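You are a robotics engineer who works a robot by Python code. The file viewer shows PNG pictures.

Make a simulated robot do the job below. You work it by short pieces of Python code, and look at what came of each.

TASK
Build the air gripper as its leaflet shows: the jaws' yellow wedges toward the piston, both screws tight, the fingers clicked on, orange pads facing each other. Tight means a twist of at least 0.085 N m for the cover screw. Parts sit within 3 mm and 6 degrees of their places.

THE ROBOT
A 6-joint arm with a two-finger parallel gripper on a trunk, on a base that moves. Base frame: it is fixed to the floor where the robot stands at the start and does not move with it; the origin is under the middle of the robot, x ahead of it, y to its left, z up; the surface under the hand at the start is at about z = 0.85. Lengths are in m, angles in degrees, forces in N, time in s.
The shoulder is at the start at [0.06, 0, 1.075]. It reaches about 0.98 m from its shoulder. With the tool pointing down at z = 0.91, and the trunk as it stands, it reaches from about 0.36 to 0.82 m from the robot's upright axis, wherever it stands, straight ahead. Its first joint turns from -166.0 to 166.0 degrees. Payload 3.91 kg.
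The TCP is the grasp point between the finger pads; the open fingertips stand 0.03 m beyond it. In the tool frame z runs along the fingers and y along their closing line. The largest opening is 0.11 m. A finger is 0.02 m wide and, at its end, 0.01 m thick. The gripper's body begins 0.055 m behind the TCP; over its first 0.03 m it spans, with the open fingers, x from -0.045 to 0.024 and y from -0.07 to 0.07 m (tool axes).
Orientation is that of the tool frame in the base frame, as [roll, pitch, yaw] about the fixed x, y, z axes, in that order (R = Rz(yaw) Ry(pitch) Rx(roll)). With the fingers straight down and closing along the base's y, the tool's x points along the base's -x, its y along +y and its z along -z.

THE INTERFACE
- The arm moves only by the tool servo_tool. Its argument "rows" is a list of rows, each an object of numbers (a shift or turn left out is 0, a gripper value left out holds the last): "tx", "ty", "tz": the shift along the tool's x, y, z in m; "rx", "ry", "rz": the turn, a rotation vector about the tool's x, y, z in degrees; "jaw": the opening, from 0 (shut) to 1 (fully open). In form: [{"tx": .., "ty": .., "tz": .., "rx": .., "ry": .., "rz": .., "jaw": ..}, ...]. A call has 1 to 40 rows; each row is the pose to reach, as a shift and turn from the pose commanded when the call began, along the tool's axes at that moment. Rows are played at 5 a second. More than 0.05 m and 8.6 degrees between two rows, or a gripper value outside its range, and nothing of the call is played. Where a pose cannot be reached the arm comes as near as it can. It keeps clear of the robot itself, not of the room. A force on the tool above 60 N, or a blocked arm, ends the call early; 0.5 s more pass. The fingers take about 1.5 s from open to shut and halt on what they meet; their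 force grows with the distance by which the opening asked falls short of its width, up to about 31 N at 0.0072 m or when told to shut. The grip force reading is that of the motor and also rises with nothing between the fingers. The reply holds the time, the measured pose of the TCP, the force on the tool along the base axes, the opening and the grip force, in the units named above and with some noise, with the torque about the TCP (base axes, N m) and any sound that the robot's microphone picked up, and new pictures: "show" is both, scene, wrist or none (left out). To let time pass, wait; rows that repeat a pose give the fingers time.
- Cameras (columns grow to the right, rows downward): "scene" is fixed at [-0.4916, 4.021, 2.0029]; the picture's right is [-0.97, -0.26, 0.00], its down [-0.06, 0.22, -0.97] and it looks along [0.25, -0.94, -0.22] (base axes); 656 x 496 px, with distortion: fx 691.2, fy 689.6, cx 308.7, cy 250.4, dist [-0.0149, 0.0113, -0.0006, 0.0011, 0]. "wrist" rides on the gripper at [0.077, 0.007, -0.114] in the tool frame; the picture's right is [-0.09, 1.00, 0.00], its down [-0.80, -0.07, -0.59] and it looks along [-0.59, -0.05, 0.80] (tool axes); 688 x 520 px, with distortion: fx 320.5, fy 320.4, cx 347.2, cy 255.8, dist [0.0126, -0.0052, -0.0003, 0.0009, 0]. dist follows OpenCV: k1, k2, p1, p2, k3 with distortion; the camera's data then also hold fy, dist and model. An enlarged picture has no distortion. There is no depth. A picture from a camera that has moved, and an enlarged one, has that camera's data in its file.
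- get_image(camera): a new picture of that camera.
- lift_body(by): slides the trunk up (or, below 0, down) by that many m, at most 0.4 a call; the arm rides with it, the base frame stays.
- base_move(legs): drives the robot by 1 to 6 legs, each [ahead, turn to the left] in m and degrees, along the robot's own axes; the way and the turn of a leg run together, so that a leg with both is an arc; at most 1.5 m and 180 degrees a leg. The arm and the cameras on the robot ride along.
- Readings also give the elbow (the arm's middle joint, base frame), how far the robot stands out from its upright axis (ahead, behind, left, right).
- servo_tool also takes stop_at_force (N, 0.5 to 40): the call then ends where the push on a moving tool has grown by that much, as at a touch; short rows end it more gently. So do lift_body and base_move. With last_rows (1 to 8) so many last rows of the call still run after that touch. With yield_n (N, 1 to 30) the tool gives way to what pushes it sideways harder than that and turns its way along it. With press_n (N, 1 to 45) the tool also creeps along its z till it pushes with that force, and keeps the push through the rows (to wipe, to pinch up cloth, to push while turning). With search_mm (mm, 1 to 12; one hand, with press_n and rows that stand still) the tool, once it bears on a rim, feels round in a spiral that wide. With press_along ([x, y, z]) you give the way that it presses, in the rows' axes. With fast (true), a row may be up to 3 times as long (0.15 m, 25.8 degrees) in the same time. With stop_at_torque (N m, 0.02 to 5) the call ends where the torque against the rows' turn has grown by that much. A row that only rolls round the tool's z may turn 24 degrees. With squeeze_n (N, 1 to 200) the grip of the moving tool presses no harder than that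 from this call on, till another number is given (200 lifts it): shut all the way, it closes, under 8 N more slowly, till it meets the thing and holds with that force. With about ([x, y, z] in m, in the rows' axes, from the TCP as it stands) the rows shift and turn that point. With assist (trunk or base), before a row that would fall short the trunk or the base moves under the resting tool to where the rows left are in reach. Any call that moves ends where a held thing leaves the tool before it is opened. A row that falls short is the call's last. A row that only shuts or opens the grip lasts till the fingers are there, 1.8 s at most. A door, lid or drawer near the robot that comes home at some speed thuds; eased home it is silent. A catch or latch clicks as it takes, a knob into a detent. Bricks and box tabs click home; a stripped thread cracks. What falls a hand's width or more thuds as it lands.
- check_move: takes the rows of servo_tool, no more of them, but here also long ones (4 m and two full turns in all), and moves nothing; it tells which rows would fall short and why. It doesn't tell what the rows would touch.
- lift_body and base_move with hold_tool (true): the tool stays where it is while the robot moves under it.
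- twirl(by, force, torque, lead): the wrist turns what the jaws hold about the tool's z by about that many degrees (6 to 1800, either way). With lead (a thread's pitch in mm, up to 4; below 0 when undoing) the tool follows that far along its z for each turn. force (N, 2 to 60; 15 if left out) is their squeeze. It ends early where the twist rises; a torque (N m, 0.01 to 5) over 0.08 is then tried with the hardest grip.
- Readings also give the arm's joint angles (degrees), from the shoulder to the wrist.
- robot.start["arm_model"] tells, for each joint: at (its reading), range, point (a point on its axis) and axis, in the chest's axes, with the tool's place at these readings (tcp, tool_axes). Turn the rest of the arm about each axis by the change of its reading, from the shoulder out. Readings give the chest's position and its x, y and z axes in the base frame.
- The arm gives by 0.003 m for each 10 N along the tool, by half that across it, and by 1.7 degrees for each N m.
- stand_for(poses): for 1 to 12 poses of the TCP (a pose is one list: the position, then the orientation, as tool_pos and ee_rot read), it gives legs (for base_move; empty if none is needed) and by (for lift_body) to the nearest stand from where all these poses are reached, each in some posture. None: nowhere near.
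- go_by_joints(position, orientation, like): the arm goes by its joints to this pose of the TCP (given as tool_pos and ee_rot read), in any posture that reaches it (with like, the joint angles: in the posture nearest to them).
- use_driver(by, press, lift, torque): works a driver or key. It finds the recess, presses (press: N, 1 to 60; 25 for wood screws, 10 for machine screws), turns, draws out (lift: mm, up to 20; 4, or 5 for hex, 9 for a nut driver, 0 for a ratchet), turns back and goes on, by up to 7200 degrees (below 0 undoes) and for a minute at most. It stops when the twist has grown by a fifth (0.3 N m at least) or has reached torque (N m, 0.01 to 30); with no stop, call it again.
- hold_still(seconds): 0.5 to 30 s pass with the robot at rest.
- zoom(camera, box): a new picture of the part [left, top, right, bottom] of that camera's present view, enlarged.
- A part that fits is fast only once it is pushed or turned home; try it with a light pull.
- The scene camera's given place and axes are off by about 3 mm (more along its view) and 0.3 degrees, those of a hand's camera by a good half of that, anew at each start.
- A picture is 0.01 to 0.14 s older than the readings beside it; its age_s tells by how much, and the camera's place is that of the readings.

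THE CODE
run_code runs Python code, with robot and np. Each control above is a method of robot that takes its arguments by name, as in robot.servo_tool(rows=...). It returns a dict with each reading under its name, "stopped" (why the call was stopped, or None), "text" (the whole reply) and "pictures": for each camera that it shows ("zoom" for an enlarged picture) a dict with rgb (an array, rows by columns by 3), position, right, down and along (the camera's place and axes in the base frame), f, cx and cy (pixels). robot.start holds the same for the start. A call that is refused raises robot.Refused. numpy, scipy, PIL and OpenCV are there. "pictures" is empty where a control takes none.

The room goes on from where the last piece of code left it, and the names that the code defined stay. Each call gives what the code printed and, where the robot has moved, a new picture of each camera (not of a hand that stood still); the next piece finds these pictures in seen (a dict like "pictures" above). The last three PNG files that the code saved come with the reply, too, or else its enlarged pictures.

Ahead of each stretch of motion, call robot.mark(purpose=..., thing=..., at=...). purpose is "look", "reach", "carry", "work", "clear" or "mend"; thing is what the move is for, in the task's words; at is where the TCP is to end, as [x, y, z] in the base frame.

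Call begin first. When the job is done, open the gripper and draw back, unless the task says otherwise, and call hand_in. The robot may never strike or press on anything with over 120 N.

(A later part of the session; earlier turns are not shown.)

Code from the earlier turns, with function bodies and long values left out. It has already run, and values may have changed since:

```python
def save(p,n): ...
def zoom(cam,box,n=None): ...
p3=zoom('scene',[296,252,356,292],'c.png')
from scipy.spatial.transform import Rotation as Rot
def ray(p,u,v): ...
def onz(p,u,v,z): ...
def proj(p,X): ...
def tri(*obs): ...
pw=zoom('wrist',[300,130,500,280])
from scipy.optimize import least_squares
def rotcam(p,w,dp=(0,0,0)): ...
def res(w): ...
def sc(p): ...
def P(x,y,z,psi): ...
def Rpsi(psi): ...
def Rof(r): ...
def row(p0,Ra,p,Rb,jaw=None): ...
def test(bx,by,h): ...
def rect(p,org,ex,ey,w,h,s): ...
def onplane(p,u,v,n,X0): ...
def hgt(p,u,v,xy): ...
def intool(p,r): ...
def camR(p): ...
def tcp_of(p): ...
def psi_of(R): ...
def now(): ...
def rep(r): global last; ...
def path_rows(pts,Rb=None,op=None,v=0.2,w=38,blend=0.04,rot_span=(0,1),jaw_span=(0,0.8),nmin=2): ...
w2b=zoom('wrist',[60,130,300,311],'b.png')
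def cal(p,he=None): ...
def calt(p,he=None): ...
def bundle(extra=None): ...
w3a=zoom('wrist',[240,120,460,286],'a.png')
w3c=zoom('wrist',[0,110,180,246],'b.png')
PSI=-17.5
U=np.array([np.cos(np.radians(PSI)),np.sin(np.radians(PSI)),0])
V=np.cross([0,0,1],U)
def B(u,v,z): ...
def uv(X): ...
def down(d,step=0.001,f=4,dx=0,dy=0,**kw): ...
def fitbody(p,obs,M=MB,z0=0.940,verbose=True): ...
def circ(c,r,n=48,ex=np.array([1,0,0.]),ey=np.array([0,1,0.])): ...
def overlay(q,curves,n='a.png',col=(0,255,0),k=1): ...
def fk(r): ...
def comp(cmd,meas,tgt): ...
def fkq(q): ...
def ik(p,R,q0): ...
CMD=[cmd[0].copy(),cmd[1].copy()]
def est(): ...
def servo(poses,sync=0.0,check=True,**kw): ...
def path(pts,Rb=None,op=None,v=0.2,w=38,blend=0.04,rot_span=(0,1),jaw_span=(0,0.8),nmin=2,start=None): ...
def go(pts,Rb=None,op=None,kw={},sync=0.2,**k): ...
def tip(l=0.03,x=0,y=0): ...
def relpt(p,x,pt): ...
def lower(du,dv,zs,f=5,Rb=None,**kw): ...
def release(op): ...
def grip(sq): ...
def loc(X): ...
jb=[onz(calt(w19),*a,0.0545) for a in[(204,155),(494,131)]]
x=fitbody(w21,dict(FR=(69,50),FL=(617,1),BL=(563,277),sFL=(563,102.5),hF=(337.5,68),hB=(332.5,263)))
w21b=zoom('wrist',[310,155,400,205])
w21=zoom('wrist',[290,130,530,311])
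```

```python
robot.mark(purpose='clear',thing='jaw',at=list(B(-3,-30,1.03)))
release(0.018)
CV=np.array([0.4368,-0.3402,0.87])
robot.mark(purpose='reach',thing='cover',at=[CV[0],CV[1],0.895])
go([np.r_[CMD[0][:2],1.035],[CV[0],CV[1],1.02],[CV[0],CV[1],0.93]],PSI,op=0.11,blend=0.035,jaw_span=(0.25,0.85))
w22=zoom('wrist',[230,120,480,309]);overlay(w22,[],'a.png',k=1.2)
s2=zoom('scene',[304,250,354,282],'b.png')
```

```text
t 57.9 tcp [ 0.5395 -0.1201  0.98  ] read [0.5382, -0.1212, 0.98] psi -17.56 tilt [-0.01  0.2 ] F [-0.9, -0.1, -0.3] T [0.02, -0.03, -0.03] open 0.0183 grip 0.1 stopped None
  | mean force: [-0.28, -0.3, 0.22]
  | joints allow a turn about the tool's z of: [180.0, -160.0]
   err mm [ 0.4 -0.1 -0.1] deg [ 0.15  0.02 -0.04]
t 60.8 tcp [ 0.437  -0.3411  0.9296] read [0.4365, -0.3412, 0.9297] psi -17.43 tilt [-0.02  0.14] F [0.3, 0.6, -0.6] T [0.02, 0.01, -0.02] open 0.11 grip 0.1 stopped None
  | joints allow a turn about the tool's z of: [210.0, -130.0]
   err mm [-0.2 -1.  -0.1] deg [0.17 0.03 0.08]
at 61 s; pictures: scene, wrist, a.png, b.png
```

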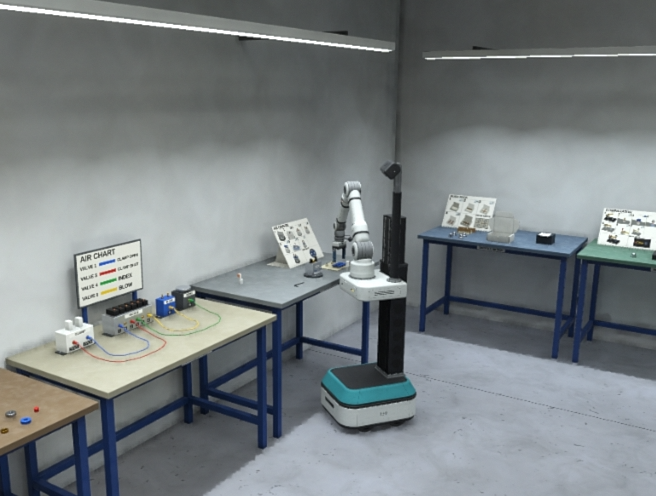

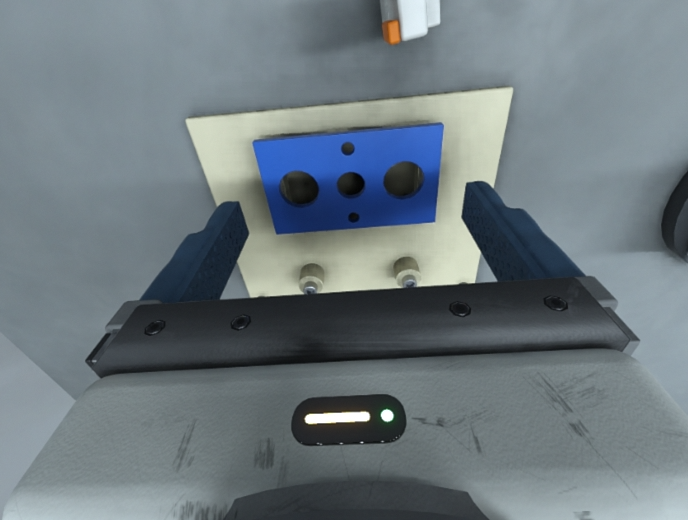

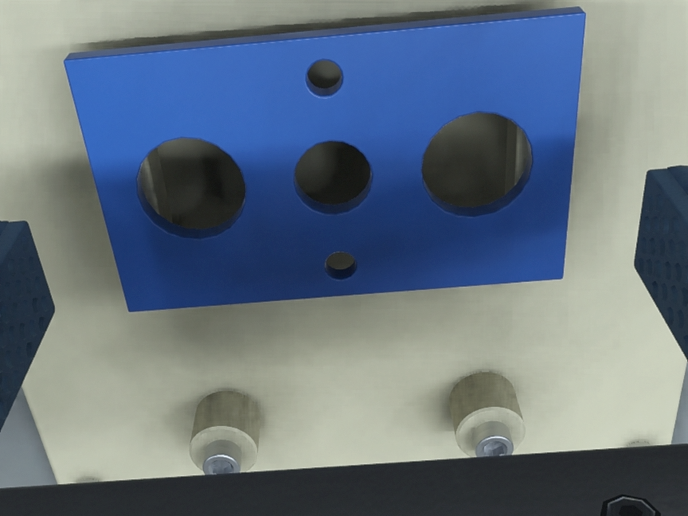

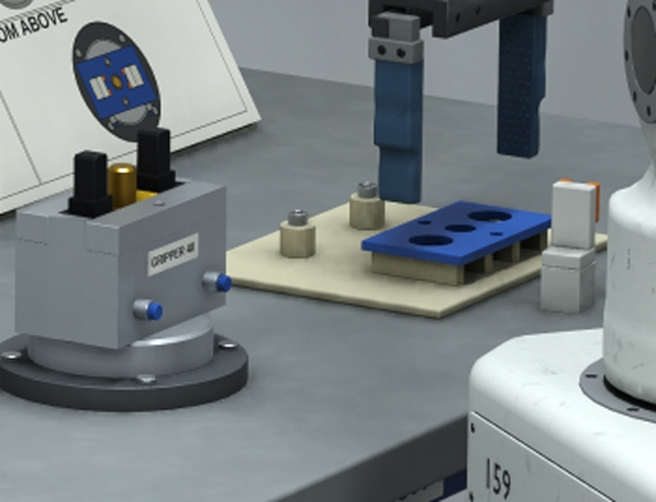

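```python
q=cal(w22)
cc=[(64,61),(586,12.5),(563,278),(128,311.5)]
for z in (0.869,0.870,0.871):
    Q=[onz(q,*t,z) for t in cc]
    print(np.mean(Q,0),[round(np.linalg.norm(Q[i]-Q[i-1])*1000,2) for i in range(4)],np.degrees(np.arctan2(*(Q[1]+Q[2]-Q[0]-Q[3])[:2])),np.linalg.norm(onz(q,324.5,78,z)-onz(q,340.5,265.5,z)))
print(tri((q,563,278),(cal(w3c),245,210),(cal(pw),377,336)),tri((q,64,61),(cal(w2b),167.5,342),(cal(pw),197.5,179.5)))
k,_=tri((q,563,278),(cal(w3c),245,210));print(k,hgt(cal(w3c),262,201,k[:2]))
z=0.870
for a,b in[((136,190),(246,184)),((294,180),(373,174)),((421,167),(534,160)),((306,79),(343,77))]: print(np.linalg.norm(onz(q,*a,z)-onz(q,*b,z)),uv((onz(q,*a,z)+onz(q,*b,z))/2))
print('screwB',tri((cal(pw),317,413),(cal(w3c),291,423),(q,494,450)))
print('screwA',tri((cal(pw),178,388),(q,222,468),(sc(p3),394,129)))
```

```text
[ 0.4378 -0.3415  0.869 ] [np.float64(58.35), np.float64(101.26), np.float64(58.46), np.float64(101.45)] 17.3479924856369 0.042653299144325356
[ 0.4374 -0.3413  0.87  ] [np.float64(58.01), np.float64(100.68), np.float64(58.13), np.float64(100.87)] 17.347992485636905 0.04240895479545815
[ 0.437  -0.3412  0.871 ] [np.float64(57.68), np.float64(100.1), np.float64(57.79), np.float64(100.29)] 17.347992485636915 0.04216461044659097
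(array([ 0.4789, -0.3016,  0.8719]), [0.49, 0.11, 0.51]) (array([ 0.3945, -0.3799,  0.8698]), [0.82, 0.57, 0.53])
[ 0.479  -0.302   0.8716] [ 0.479  -0.302   0.8665]
0.023576809765242644 [ -33.8262 -300.1956    0.87  ]
0.01675737428240325 [ -33.4508 -269.7747    0.87  ]
0.023589256077725905 [ -33.8363 -239.4736    0.87  ]
0.007314808414716867 [ -54.4205 -269.889     0.87  ]
screwB (array([ 0.5181, -0.33  ,  0.8765]), [0.69, 0.2, 0.54])
screwA (array([ 0.497 , -0.3959,  0.8779]), [0.98, 0.31, 1.25])
at 61 s; pictures: none, as the robot has not moved
```

```python
CV=np.array([0.4370,-0.3408,0.871])
go([[CV[0],CV[1],0.912],[CV[0],CV[1],0.8963]],-17.4,v=0.06)
d=Rpsi(PSI).T@(tip()-CV);print(d)
s2=zoom('scene',[328,258,352,276],'b.png')
w23=zoom('wrist',[220,130,490,334]);overlay(w23,[],'a.png',k=1.2)
```

```text
t 62.0 tcp [ 0.4362 -0.3407  0.8956] read [0.4371, -0.3411, 0.8953] psi -17.43 tilt [-0.01  0.21] F [0.3, -0.9, 0.0] T [0.0, 0.0, -0.03] open 0.11 grip 0.1 stopped None
  | joints allow a turn about the tool's z of: [210.0, -130.0]
   err mm [-0.4 -0.3 -0.6] deg [ 0.2  -0.01 -0.02]
[ 0.0003 -0.0003  0.0053]
at 62 s; pictures: scene, wrist, b.png, a.png
```

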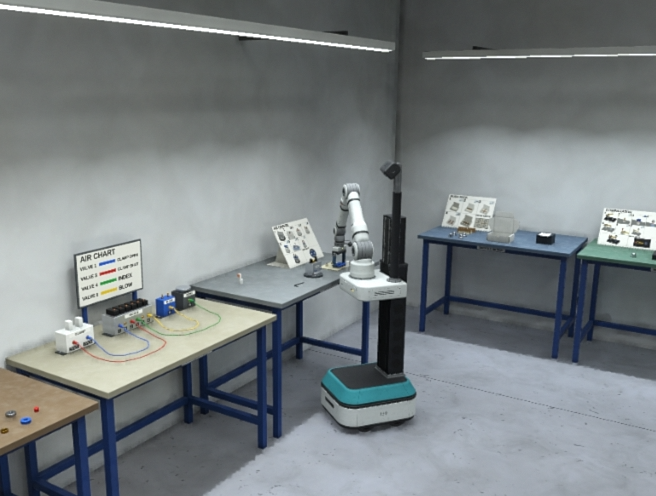

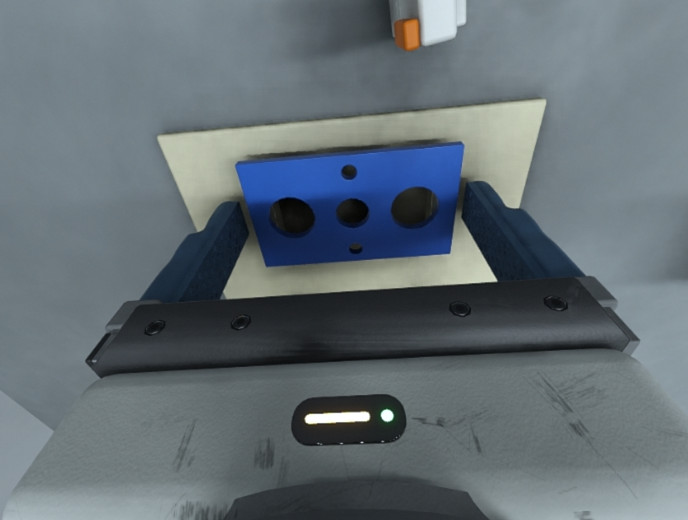

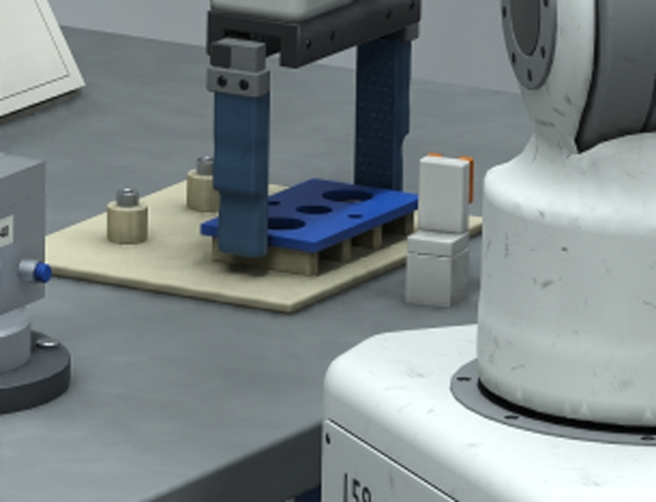

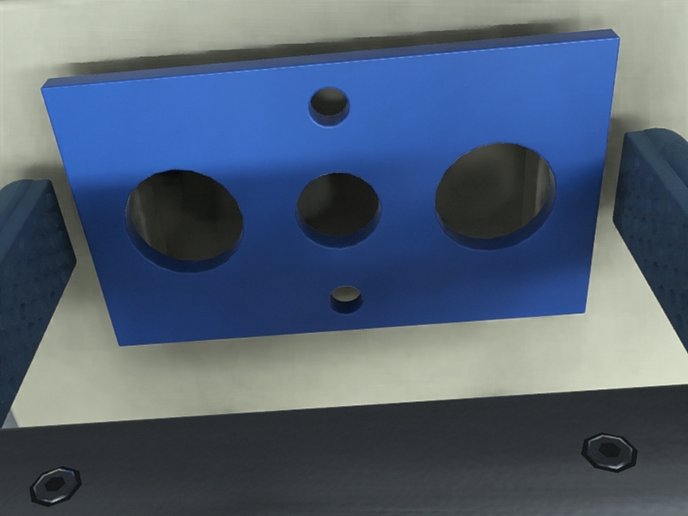

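```python
grip(20)
w24=zoom('wrist',[220,130,490,334]);overlay(w24,[],'a.png',k=1.2)
```

```text
t 62.9 tcp [ 0.4362 -0.3409  0.8954] read [0.437, -0.3412, 0.8952] psi -17.43 tilt [0.   0.22] F [0.4, -0.4, 0.1] T [0.02, -0.02, 0.01] open 0.0993 grip 17.9 stopped None
  | mean force: [0.22, 0.15, 0.18]
  | joints allow a turn about the tool's z of: [210.0, -130.0]
   err mm [-0.3 -0.5 -0.6] deg [ 0.18 -0.02 -0.02]
at 63 s; pictures: scene, wrist, a.png
```

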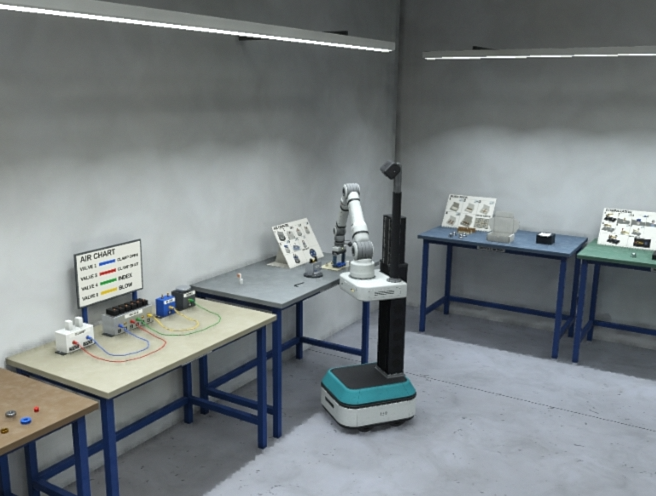

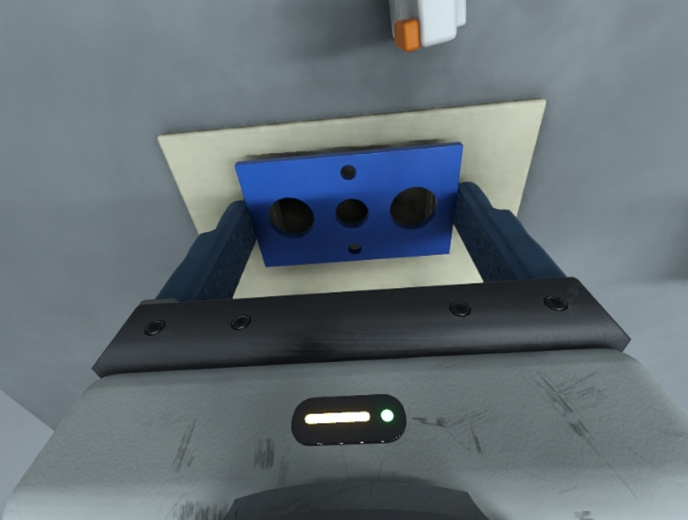

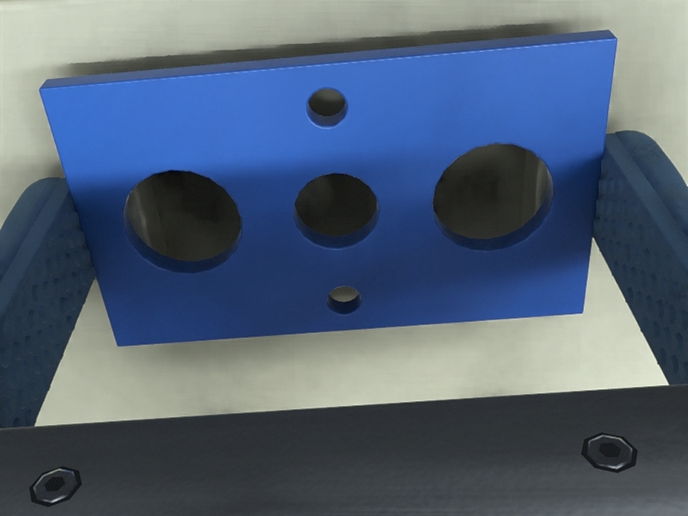

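```python
def fitcover(p,obs):
    q=calt(p);M=np.array([[28.8,-50,0],[28.8,50,0],[-28.8,50,0],[-28.8,-50,0],[21,0,0],[-21,0,0]])*1e-3
    def res(x): return (proj(q,x[:3]*1e-3+Rot.from_rotvec(np.radians(x[3:])).apply(M[:len(obs)]))-np.array(obs)).ravel()
    s=least_squares(res,[0,0,25,0,0,0]);print('cover in tool',s.x.round(2),np.sqrt(np.mean(s.fun**2)).round(2));return s.x
xc=fitcover(w24,[(39.5,89),(617,39),(583,312.5),(117.5,346),(327,107),(344,300)])
robot.mark(purpose='carry',thing='cover',at=list(B(0,0,0.97)))
go([[CV[0],CV[1],1.03],B(xc[0]-0.2,-xc[1],1.035),B(xc[0]-0.2,-xc[1],1.004)],PSI,blend=0.04,v=0.16)
w25=zoom('wrist',[220,110,490,314]);overlay(w25,[],'a.png',k=1.2)
s2=zoom('scene',[306,256,320,266],'b.png')
```

```text
cover in tool [ 0.27 -0.13 24.74  0.13 -0.16  0.01] 0.22
t 66.8 tcp [ 0.549  -0.0936  1.0034] read [0.5498, -0.0928, 1.0044] psi -17.56 tilt [-0.06 -0.05] F [0.6, 0.6, -0.8] T [0.03, -0.02, 0.02] open 0.0993 grip 17.7 stopped None
  | joints allow a turn about the tool's z of: [180.0, -160.0]
   err mm [-1.   0.6  0.2] deg [-0.04  0.01 -0.04]
at 67 s; pictures: scene, wrist, a.png, b.png
```

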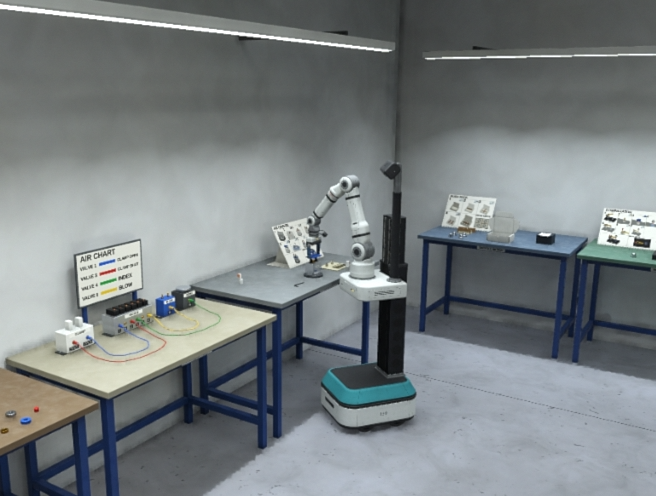

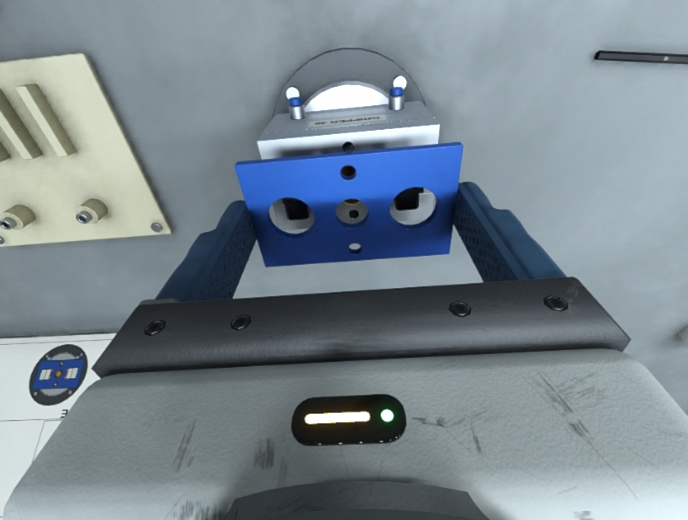

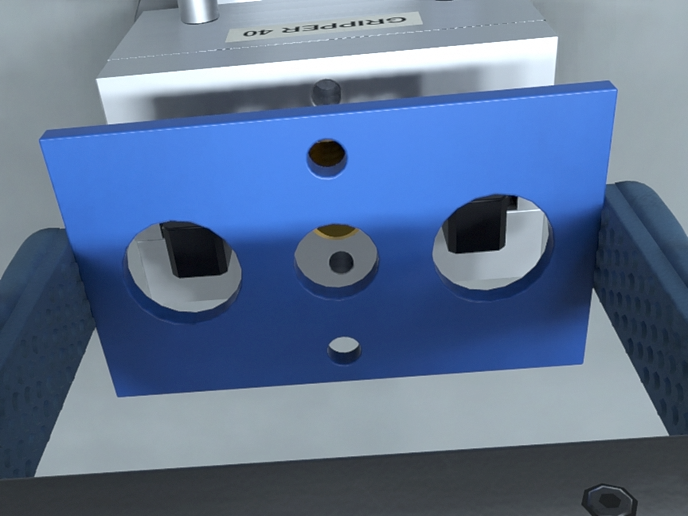

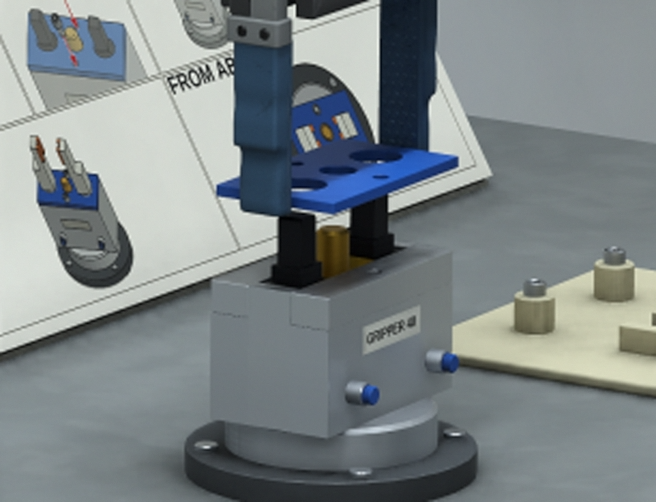

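```python
xc=fitcover(w25,[(39.5,140.5),(618,89),(584,363.5),(118,397),(327.5,158.5),(344.5,351)])
x=fitbody(w25,dict(FR=(96,79),FL=(558,37),hF=(326.5,93),hB=(341.5,262.5),sBL=(517,210)))
print(relpt(w25,x,xc[:3]*1e-3),uv(CMD[0]))
```

```text
cover in tool [ 0.23 -0.04 24.58  0.06 -0.06 -0.1 ] 0.12
body off (u,v,z,yaw) [-0.2  -0.33 -1.15 -0.01] rms 0.48
[-1.3546  0.2093  0.98  ] [-0.1573  0.1862  1.004 ]
at 67 s; pictures: none, as the robot has not moved
```

```python
lower(0.9,-0.1,[1.001,0.997,0.993,0.989,0.986,0.983,0.980,0.978,0.976,0.9745,0.9735,0.9732],f=4)
w26=zoom('wrist',[220,110,490,314]);overlay(w26,[],'a.png',k=1.2)
s2=zoom('scene',[306,256,320,266],'b.png')
print(uv(tip(0.03,0.0002)))
```

```text
t 69.5 tcp [ 0.5527 -0.0941  0.9729] read [0.5507, -0.0937, 0.9717] psi -17.59 tilt [0.07 0.1 ] F [-0.3, -0.6, 0.0] T [-0.04, -0.03, -0.01] open 0.0993 grip 17.8 stopped None
  | joints allow a turn about the tool's z of: [180.0, -160.0]
   err mm [ 0.6  0.1 -0.4] deg [ 0.07 -0.08 -0.05]
[1.1329 0.3597 0.9428]
at 70 s; pictures: scene, wrist, a.png, b.png
```

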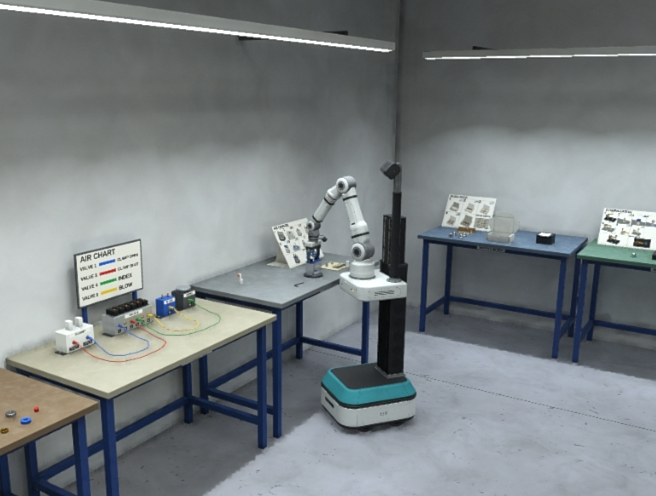

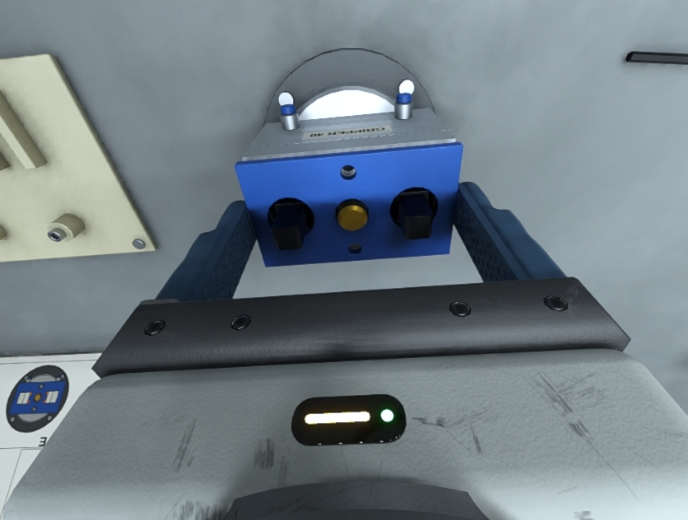

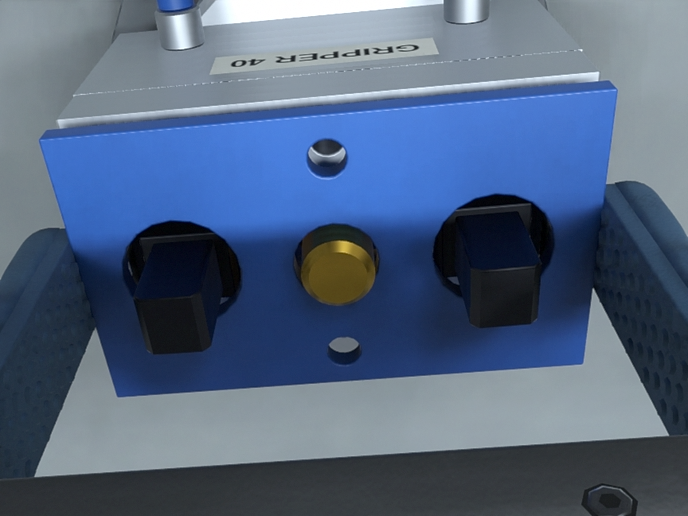

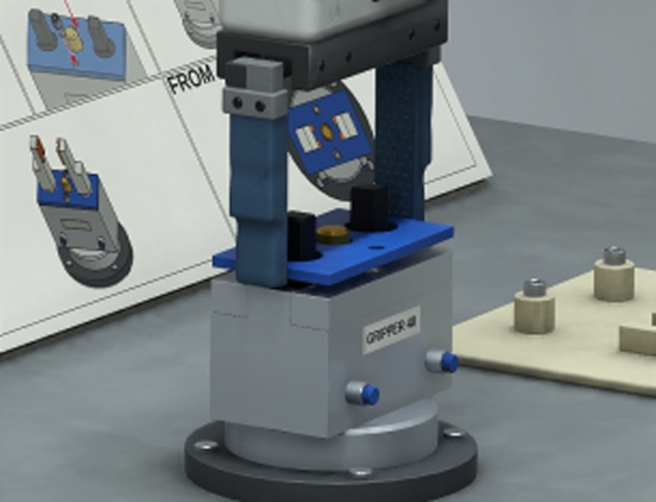

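```python
def fitbody3(p,obs):
    q=cal(p)
    def res(x):
        Rz=Rot.from_euler('z',x[3],degrees=True).as_matrix()
        return np.r_[np.concatenate([proj(q,B(x[0],x[1],0.94+(x[2]+m[2])*1e-3)+Rz@(U*m[0]+V*m[1])*1e-3)-np.array(o) for m,o in obs]),x[3]*2]
    s=least_squares(res,np.zeros(4));print('body off',s.x.round(2),'rms',np.sqrt(np.mean(s.fun**2)).round(2));return s.x
x=fitbody3(w26,[((-28.7,-49.3,0),(57,121)),((-28.7,49.3,0),(599.5,71)),((0,0,15.6),(338.5,275.5))])
print(relpt(w26,x,xc[:3]*1e-3),uv(CMD[0]),w26['age_s'])
z1=zoom('wrist',[310,140,390,200],'a.png')
```

```text
body off [ 1.82  0.76 -1.06  0.12] rms 0.58
[ 0.3838 -0.1698  0.9495] [0.7427 0.0862 0.9732] 0.111
at 70 s; pictures: a.png
```

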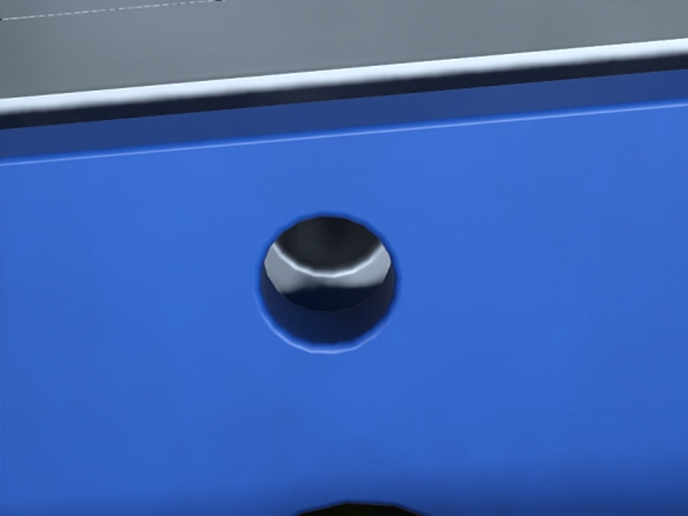

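```python
lower(-0.4,0.0,[0.972,0.9708,0.9698,0.969,0.9683,0.9676,0.967,0.9665],f=4)
w27=zoom('wrist',[220,110,490,314]);overlay(w27,[],'a.png',k=1.2)
s2=zoom('scene',[306,256,320,266],'b.png')
z1=zoom('wrist',[310,140,390,200],'c.png')
print(uv(tip(0.03,0.0002)))
```

```text
t 70.9 tcp [ 0.552  -0.0939  0.9698] read [0.5511, -0.0935, 0.9702] psi -17.54 tilt [0.02 0.  ] F [-0.3, 0.4, 1.4] T [0.12, -0.01, -0.01] open 0.0993 grip 18.0 stopped stopped in row 4: the force on the tool changed by as much as was asked; the commanded pose now lies on the row's line, as far along as the tool got
  | joints allow a turn about the tool's z of: [180.0, -160.0]
  | stopped in row 4: the force on the tool changed by as much as was asked; the commanded pose now lies on the row's line, as far along as the tool got
[0.8832 0.3562 0.9403]
at 71 s; pictures: scene, wrist, a.png, b.png, c.png
```

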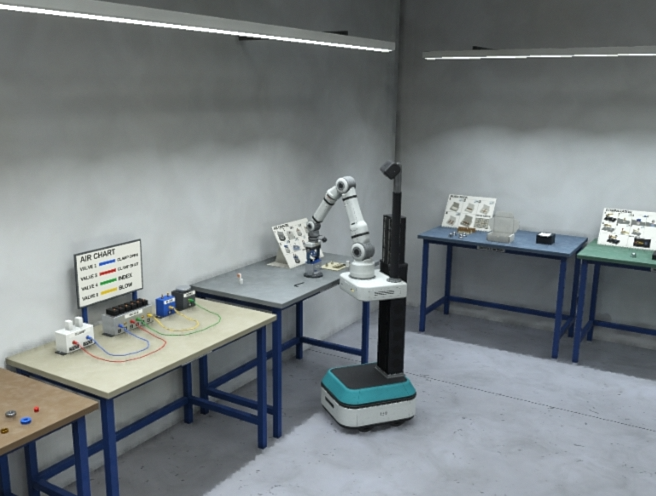

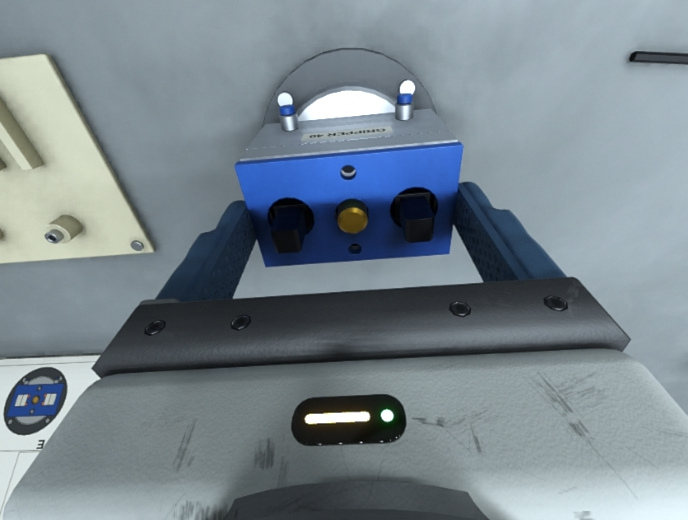

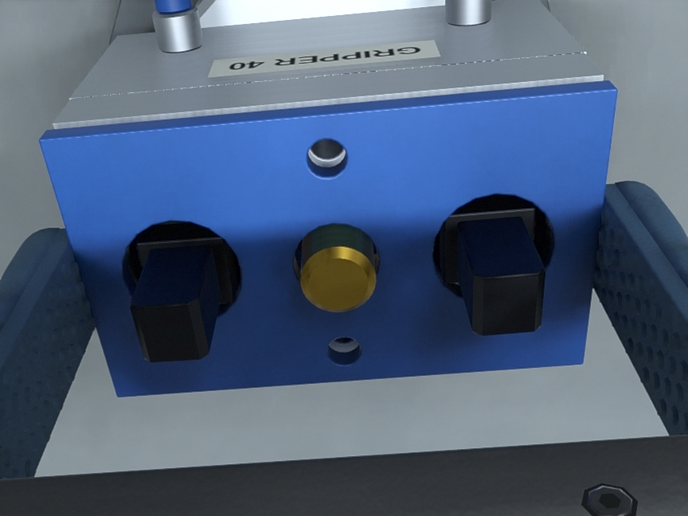

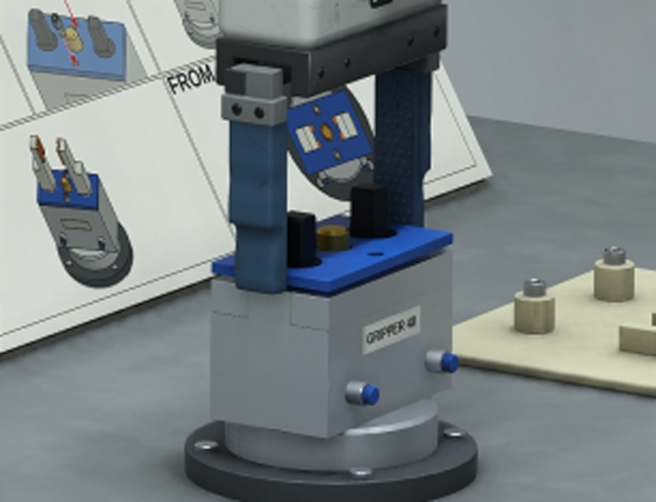

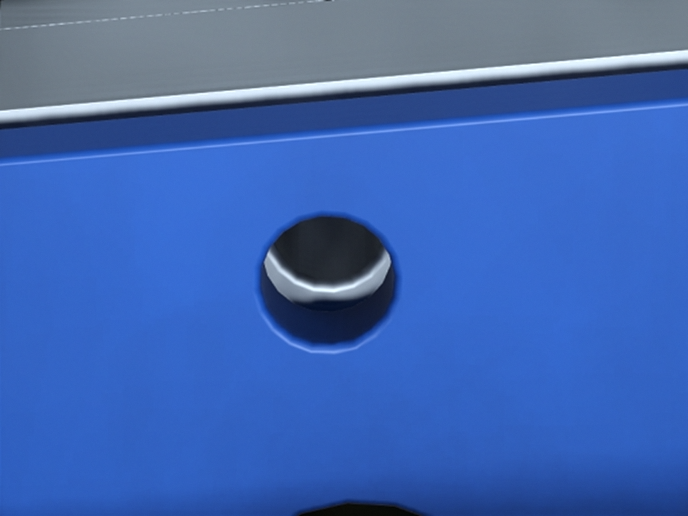

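```python
g=CMD[0]-U*0.0005
servo([(g,CMD[1],None),(g,CMD[1],0.106/0.11)],check=False)
w28=zoom('wrist',[220,110,490,314]);overlay(w28,[],'a.png',k=1.2)
s2=zoom('scene',[306,256,320,266],'b.png')
z1=zoom('wrist',[290,140,420,265],'c.png')
```

```text
t 71.8 tcp [ 0.55   -0.0939  0.9703] read [0.5501, -0.093, 0.9696] psi -17.54 tilt [-0.08 -0.04] F [0.3, 0.2, -0.5] T [0.01, 0.0, -0.01] open 0.1062 grip 0.0 stopped None
  | joints allow a turn about the tool's z of: [180.0, -160.0]
   err mm [-0.2  0.3 -0. ] deg [-0.03  0.02 -0.02]
at 72 s; pictures: scene, wrist, a.png, b.png, c.png
```

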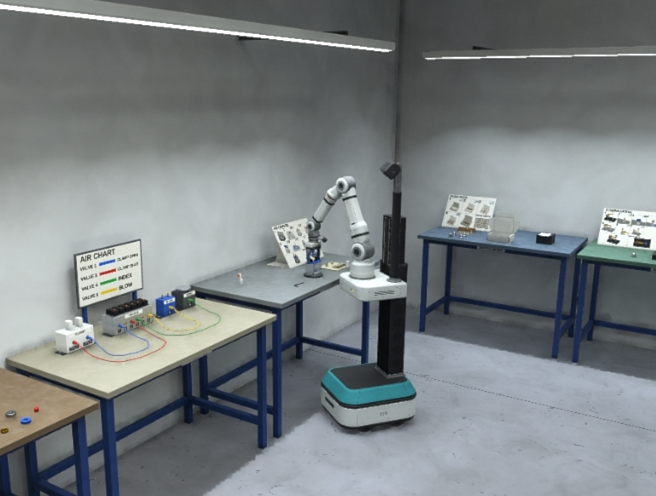

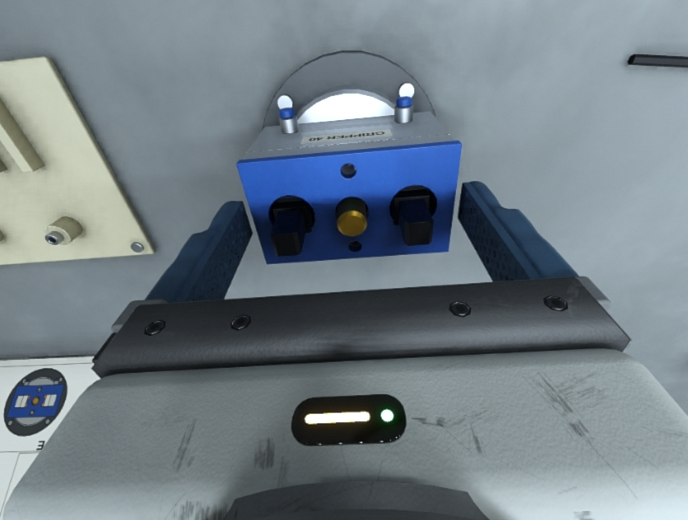

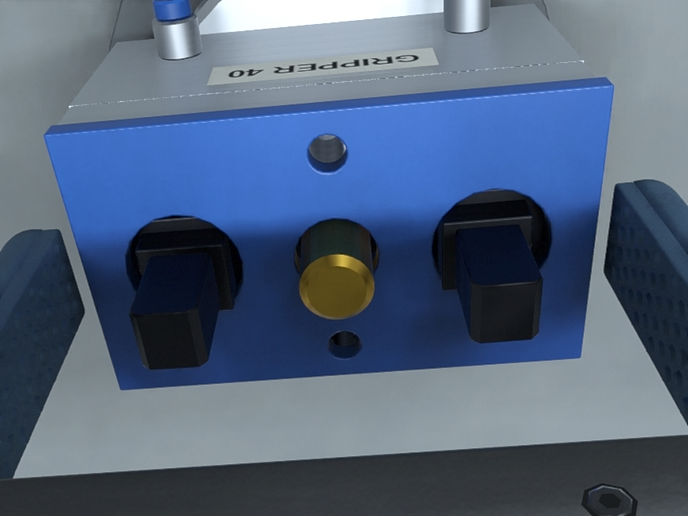

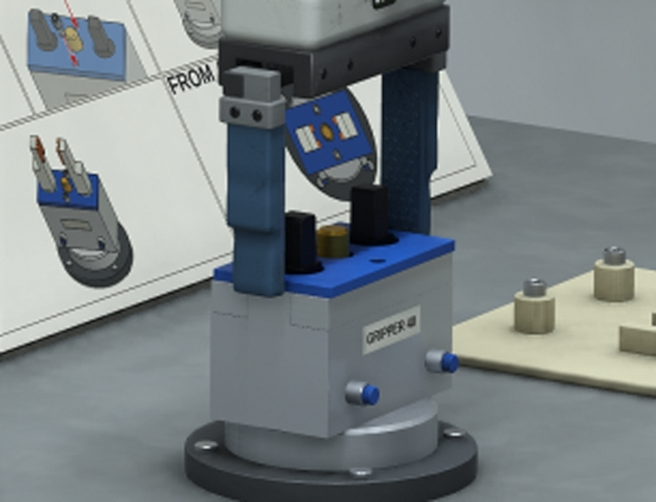

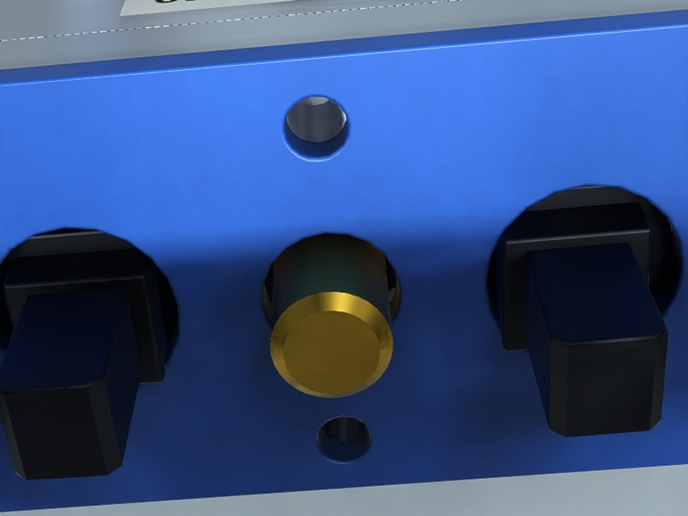

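```python
x3=fitbody(w3a,dict(sFR=(105,178.5),sFL=(583,140.5),sBL=(576,247.5),sBR=(129.5,280),BL=(603,328),BR=(116,361.5),FL=(629,32),FR=(46,80)))
LAB=[]
for t in[(209,35),(459,13),(61,56.5),(616,10)]:
    X=uv(onplane(cal(w3a),*t,U,B(-28.8+x3[0],0,0)));LAB.append((X[0]-x3[0],X[1]-x3[1],(X[2]-0.94)*1000-x3[2]))
print(np.array(LAB))
x=fitbody3(w28,list(zip(LAB,[(206.5,85.5),(439,64.5),(68,106.5),(585,61)]))+[((0,0,15.6),(337.5,291))])
xc2=fitcover(w28,[(45,135),(614,85.5),(580.5,357),(121,390),(327.5,154),(345,345)])
print(relpt(w28,x,xc2[:3]*1e-3))
x=fitbody3(w27,list(zip(LAB,[(208,78.5),(440.5,57),(69,99),(587,53)]))+[((0,0,15.6),(338.5,283)),((-28.7,-49.3,0),(53,125)),((-28.7,49.3,0),(604,75))])
print(relpt(w27,x,xc[:3]*1e-3))
z1=zoom('wrist',[330,155,370,185]);overlay(z1,[],'a.png',k=1.6)
z2=zoom('wrist',[335,230,375,260]);overlay(z2,[],'b.png',k=2)
```

```text
body off (u,v,z,yaw) [ 0.35  0.14 -0.37 -0.06] rms 0.46
[[-28.8    -23.0285 -19.0306]
 [-28.8     23.0719 -19.3306]
 [-28.8    -49.5601 -13.3306]
 [-28.8     49.9816 -12.7306]]
body off [ 0.1  -0.46 -0.35  0.1 ] rms 0.81
cover in tool [ 0.    0.04 27.32  0.01 -0.2  -0.03] 0.33
[-0.4196  0.4722  0.9434]
body off [ 0.85  0.58 -1.44  0.1 ] rms 0.62
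[ 0.5483 -0.0302  0.9466]
at 72 s; pictures: a.png, b.png
```

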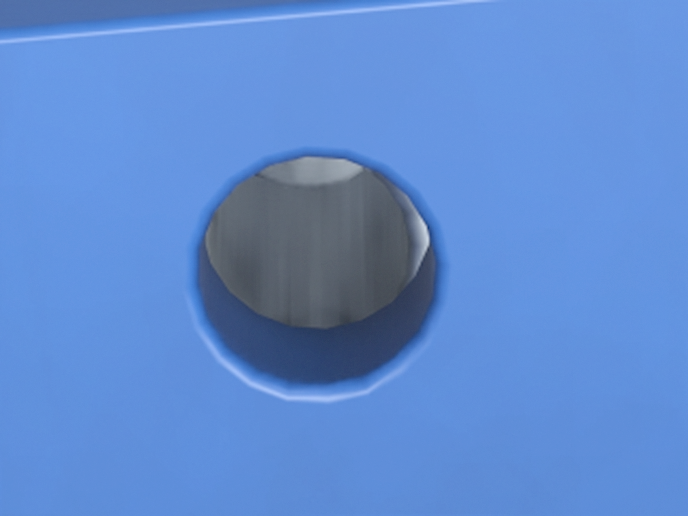

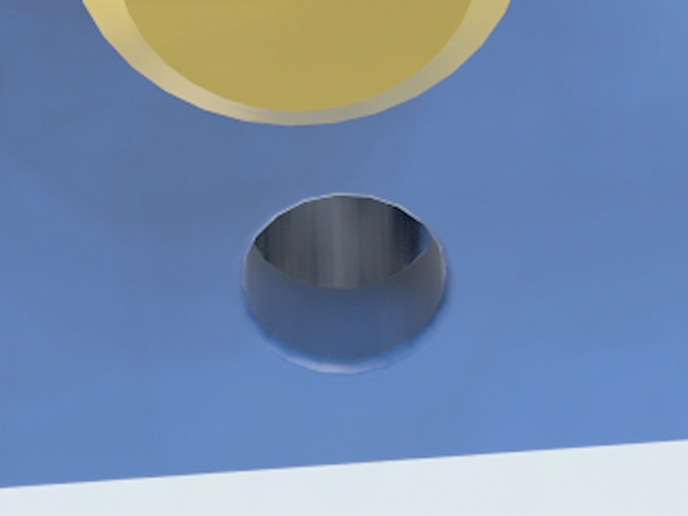

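```python
SB=np.array([0.5183,-0.3300,0.877]);SA=np.array([0.4972,-0.3962,0.877])
robot.mark(purpose='reach',thing='cover screw',at=[SB[0],SB[1],0.902])
go([np.r_[CMD[0][:2],1.03],[SB[0],SB[1],1.02],[SB[0],SB[1],0.925]],PSI,op=0.022,blend=0.03,jaw_span=(0.28,0.9))
w29=zoom('wrist',[290,150,420,248]);overlay(w29,[],'a.png',k=1.2)
s2=zoom('scene',[322,256,342,271],'b.png')
```

```text
t 75.5 tcp [ 0.5195 -0.3291  0.9264] read [0.5194, -0.3303, 0.9258] psi -17.58 tilt [-0.06  0.17] F [-0.5, -0.1, -0.6] T [-0.01, 0.0, -0.05] open 0.0216 grip 0.0 stopped None
  | joints allow a turn about the tool's z of: [200.0, -130.0]
   err mm [1.  0.2 1.3] deg [ 0.15  0.03 -0.05]
at 76 s; pictures: scene, wrist, a.png, b.png
```

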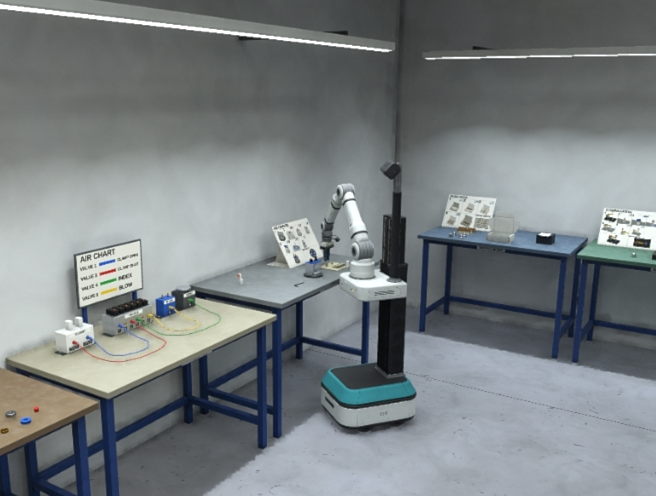

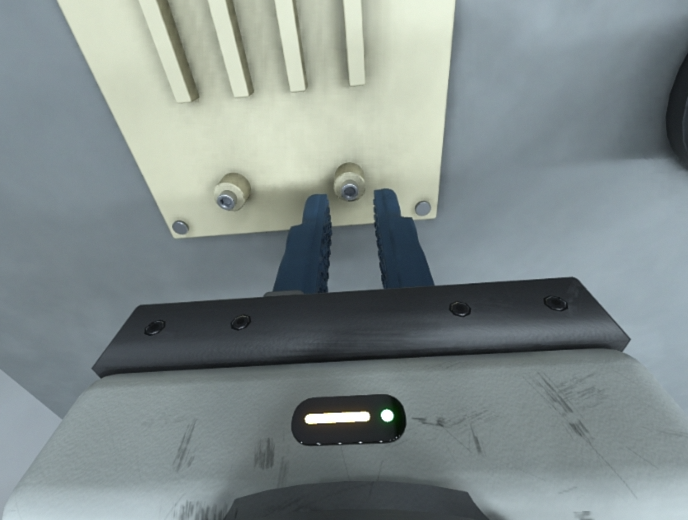

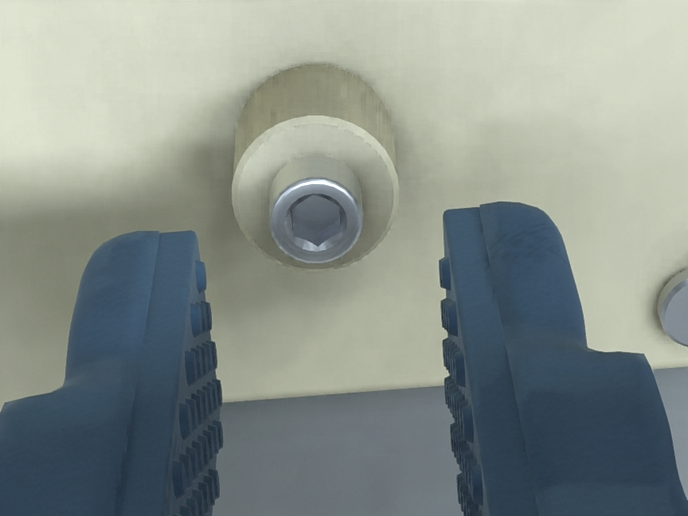

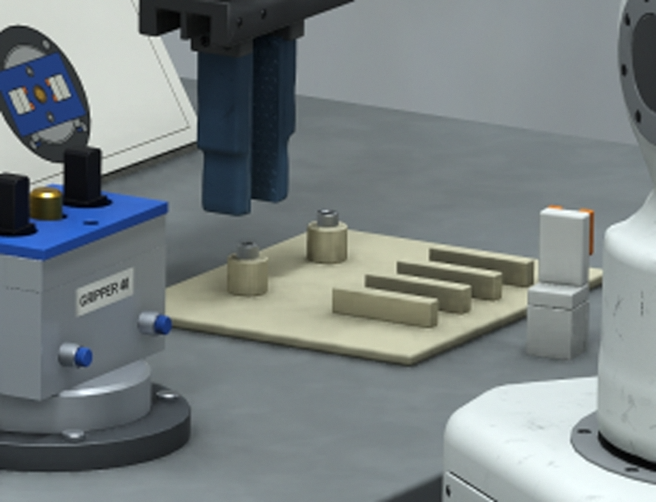

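```python
q=cal(w29)
X,e=tri((cal(pw),317,413),(cal(w3c),291,423),(cal(w22),494,450),(q,316.5,221));print(X,e)
print(onz(q,316.5,221,0.876),hgt(q,315.5,192,onz(q,316.5,221,0.876)[:2]),np.linalg.norm(onz(q,269.5,222,0.876)-onz(q,363.5,218,0.876)))
print(onz(calt(w29),316.5,221,0.0503)*1000)
S=sc(s2);print(proj(S,[tip(0.03,0,0.016),tip(0.03,0,-0.016),np.r_[X[:2],0.876],np.r_[X[:2],0.870]]))
w29b=zoom('wrist',[190,160,280,228],'a.png')
```

```text
[ 0.5184 -0.3299  0.8764] [0.91, 0.11, 0.41, 0.69]
[ 0.5194 -0.33    0.876 ] [ 0.5194 -0.33    0.8687] 0.009907025267049844
[-0.1997 -0.9875 50.3   ]
[[228.6667 211.0176]
 [265.7366 196.6796]
 [248.6806 248.3902]
 [248.5145 261.5315]]
at 76 s; pictures: a.png
```

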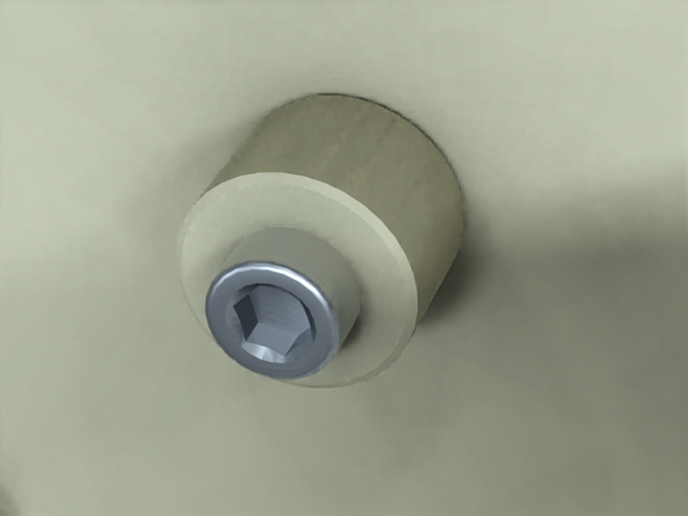

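```python
SB=np.array([0.5186,-0.3300,0.877])
print('SA',tri((cal(pw),178,388),(cal(w22),222,468),(cal(w29b),272,321)),onz(cal(w29b),272,321,0.8765))
go([[SB[0],SB[1],0.912],[SB[0],SB[1],0.9018]],PSI,op=0.018,v=0.05)
d=Rpsi(PSI).T@(tip()-SB);print(d)
w30=zoom('wrist',[305,175,395,243]);overlay(w30,[],'a.png',k=1.2)
s2=zoom('scene',[322,256,342,271],'b.png')
```

```text
SA (array([ 0.4972, -0.3963,  0.877 ]), [0.77, 0.2, 0.62]) [ 0.498  -0.3969  0.8765]
t 76.7 tcp [ 0.518  -0.3299  0.9029] read [0.5183, -0.3299, 0.9022] psi -17.59 tilt [0.   0.15] F [0.4, -0.6, -0.1] T [-0.05, -0.01, 0.0] open 0.0188 grip 0.1 stopped None
  | joints allow a turn about the tool's z of: [200.0, -130.0]
   err mm [-0.2  0.1  1.1] deg [ 0.13 -0.01 -0.06]
[0.0003 0.0001 0.0041]
at 77 s; pictures: scene, wrist, a.png, b.png
```

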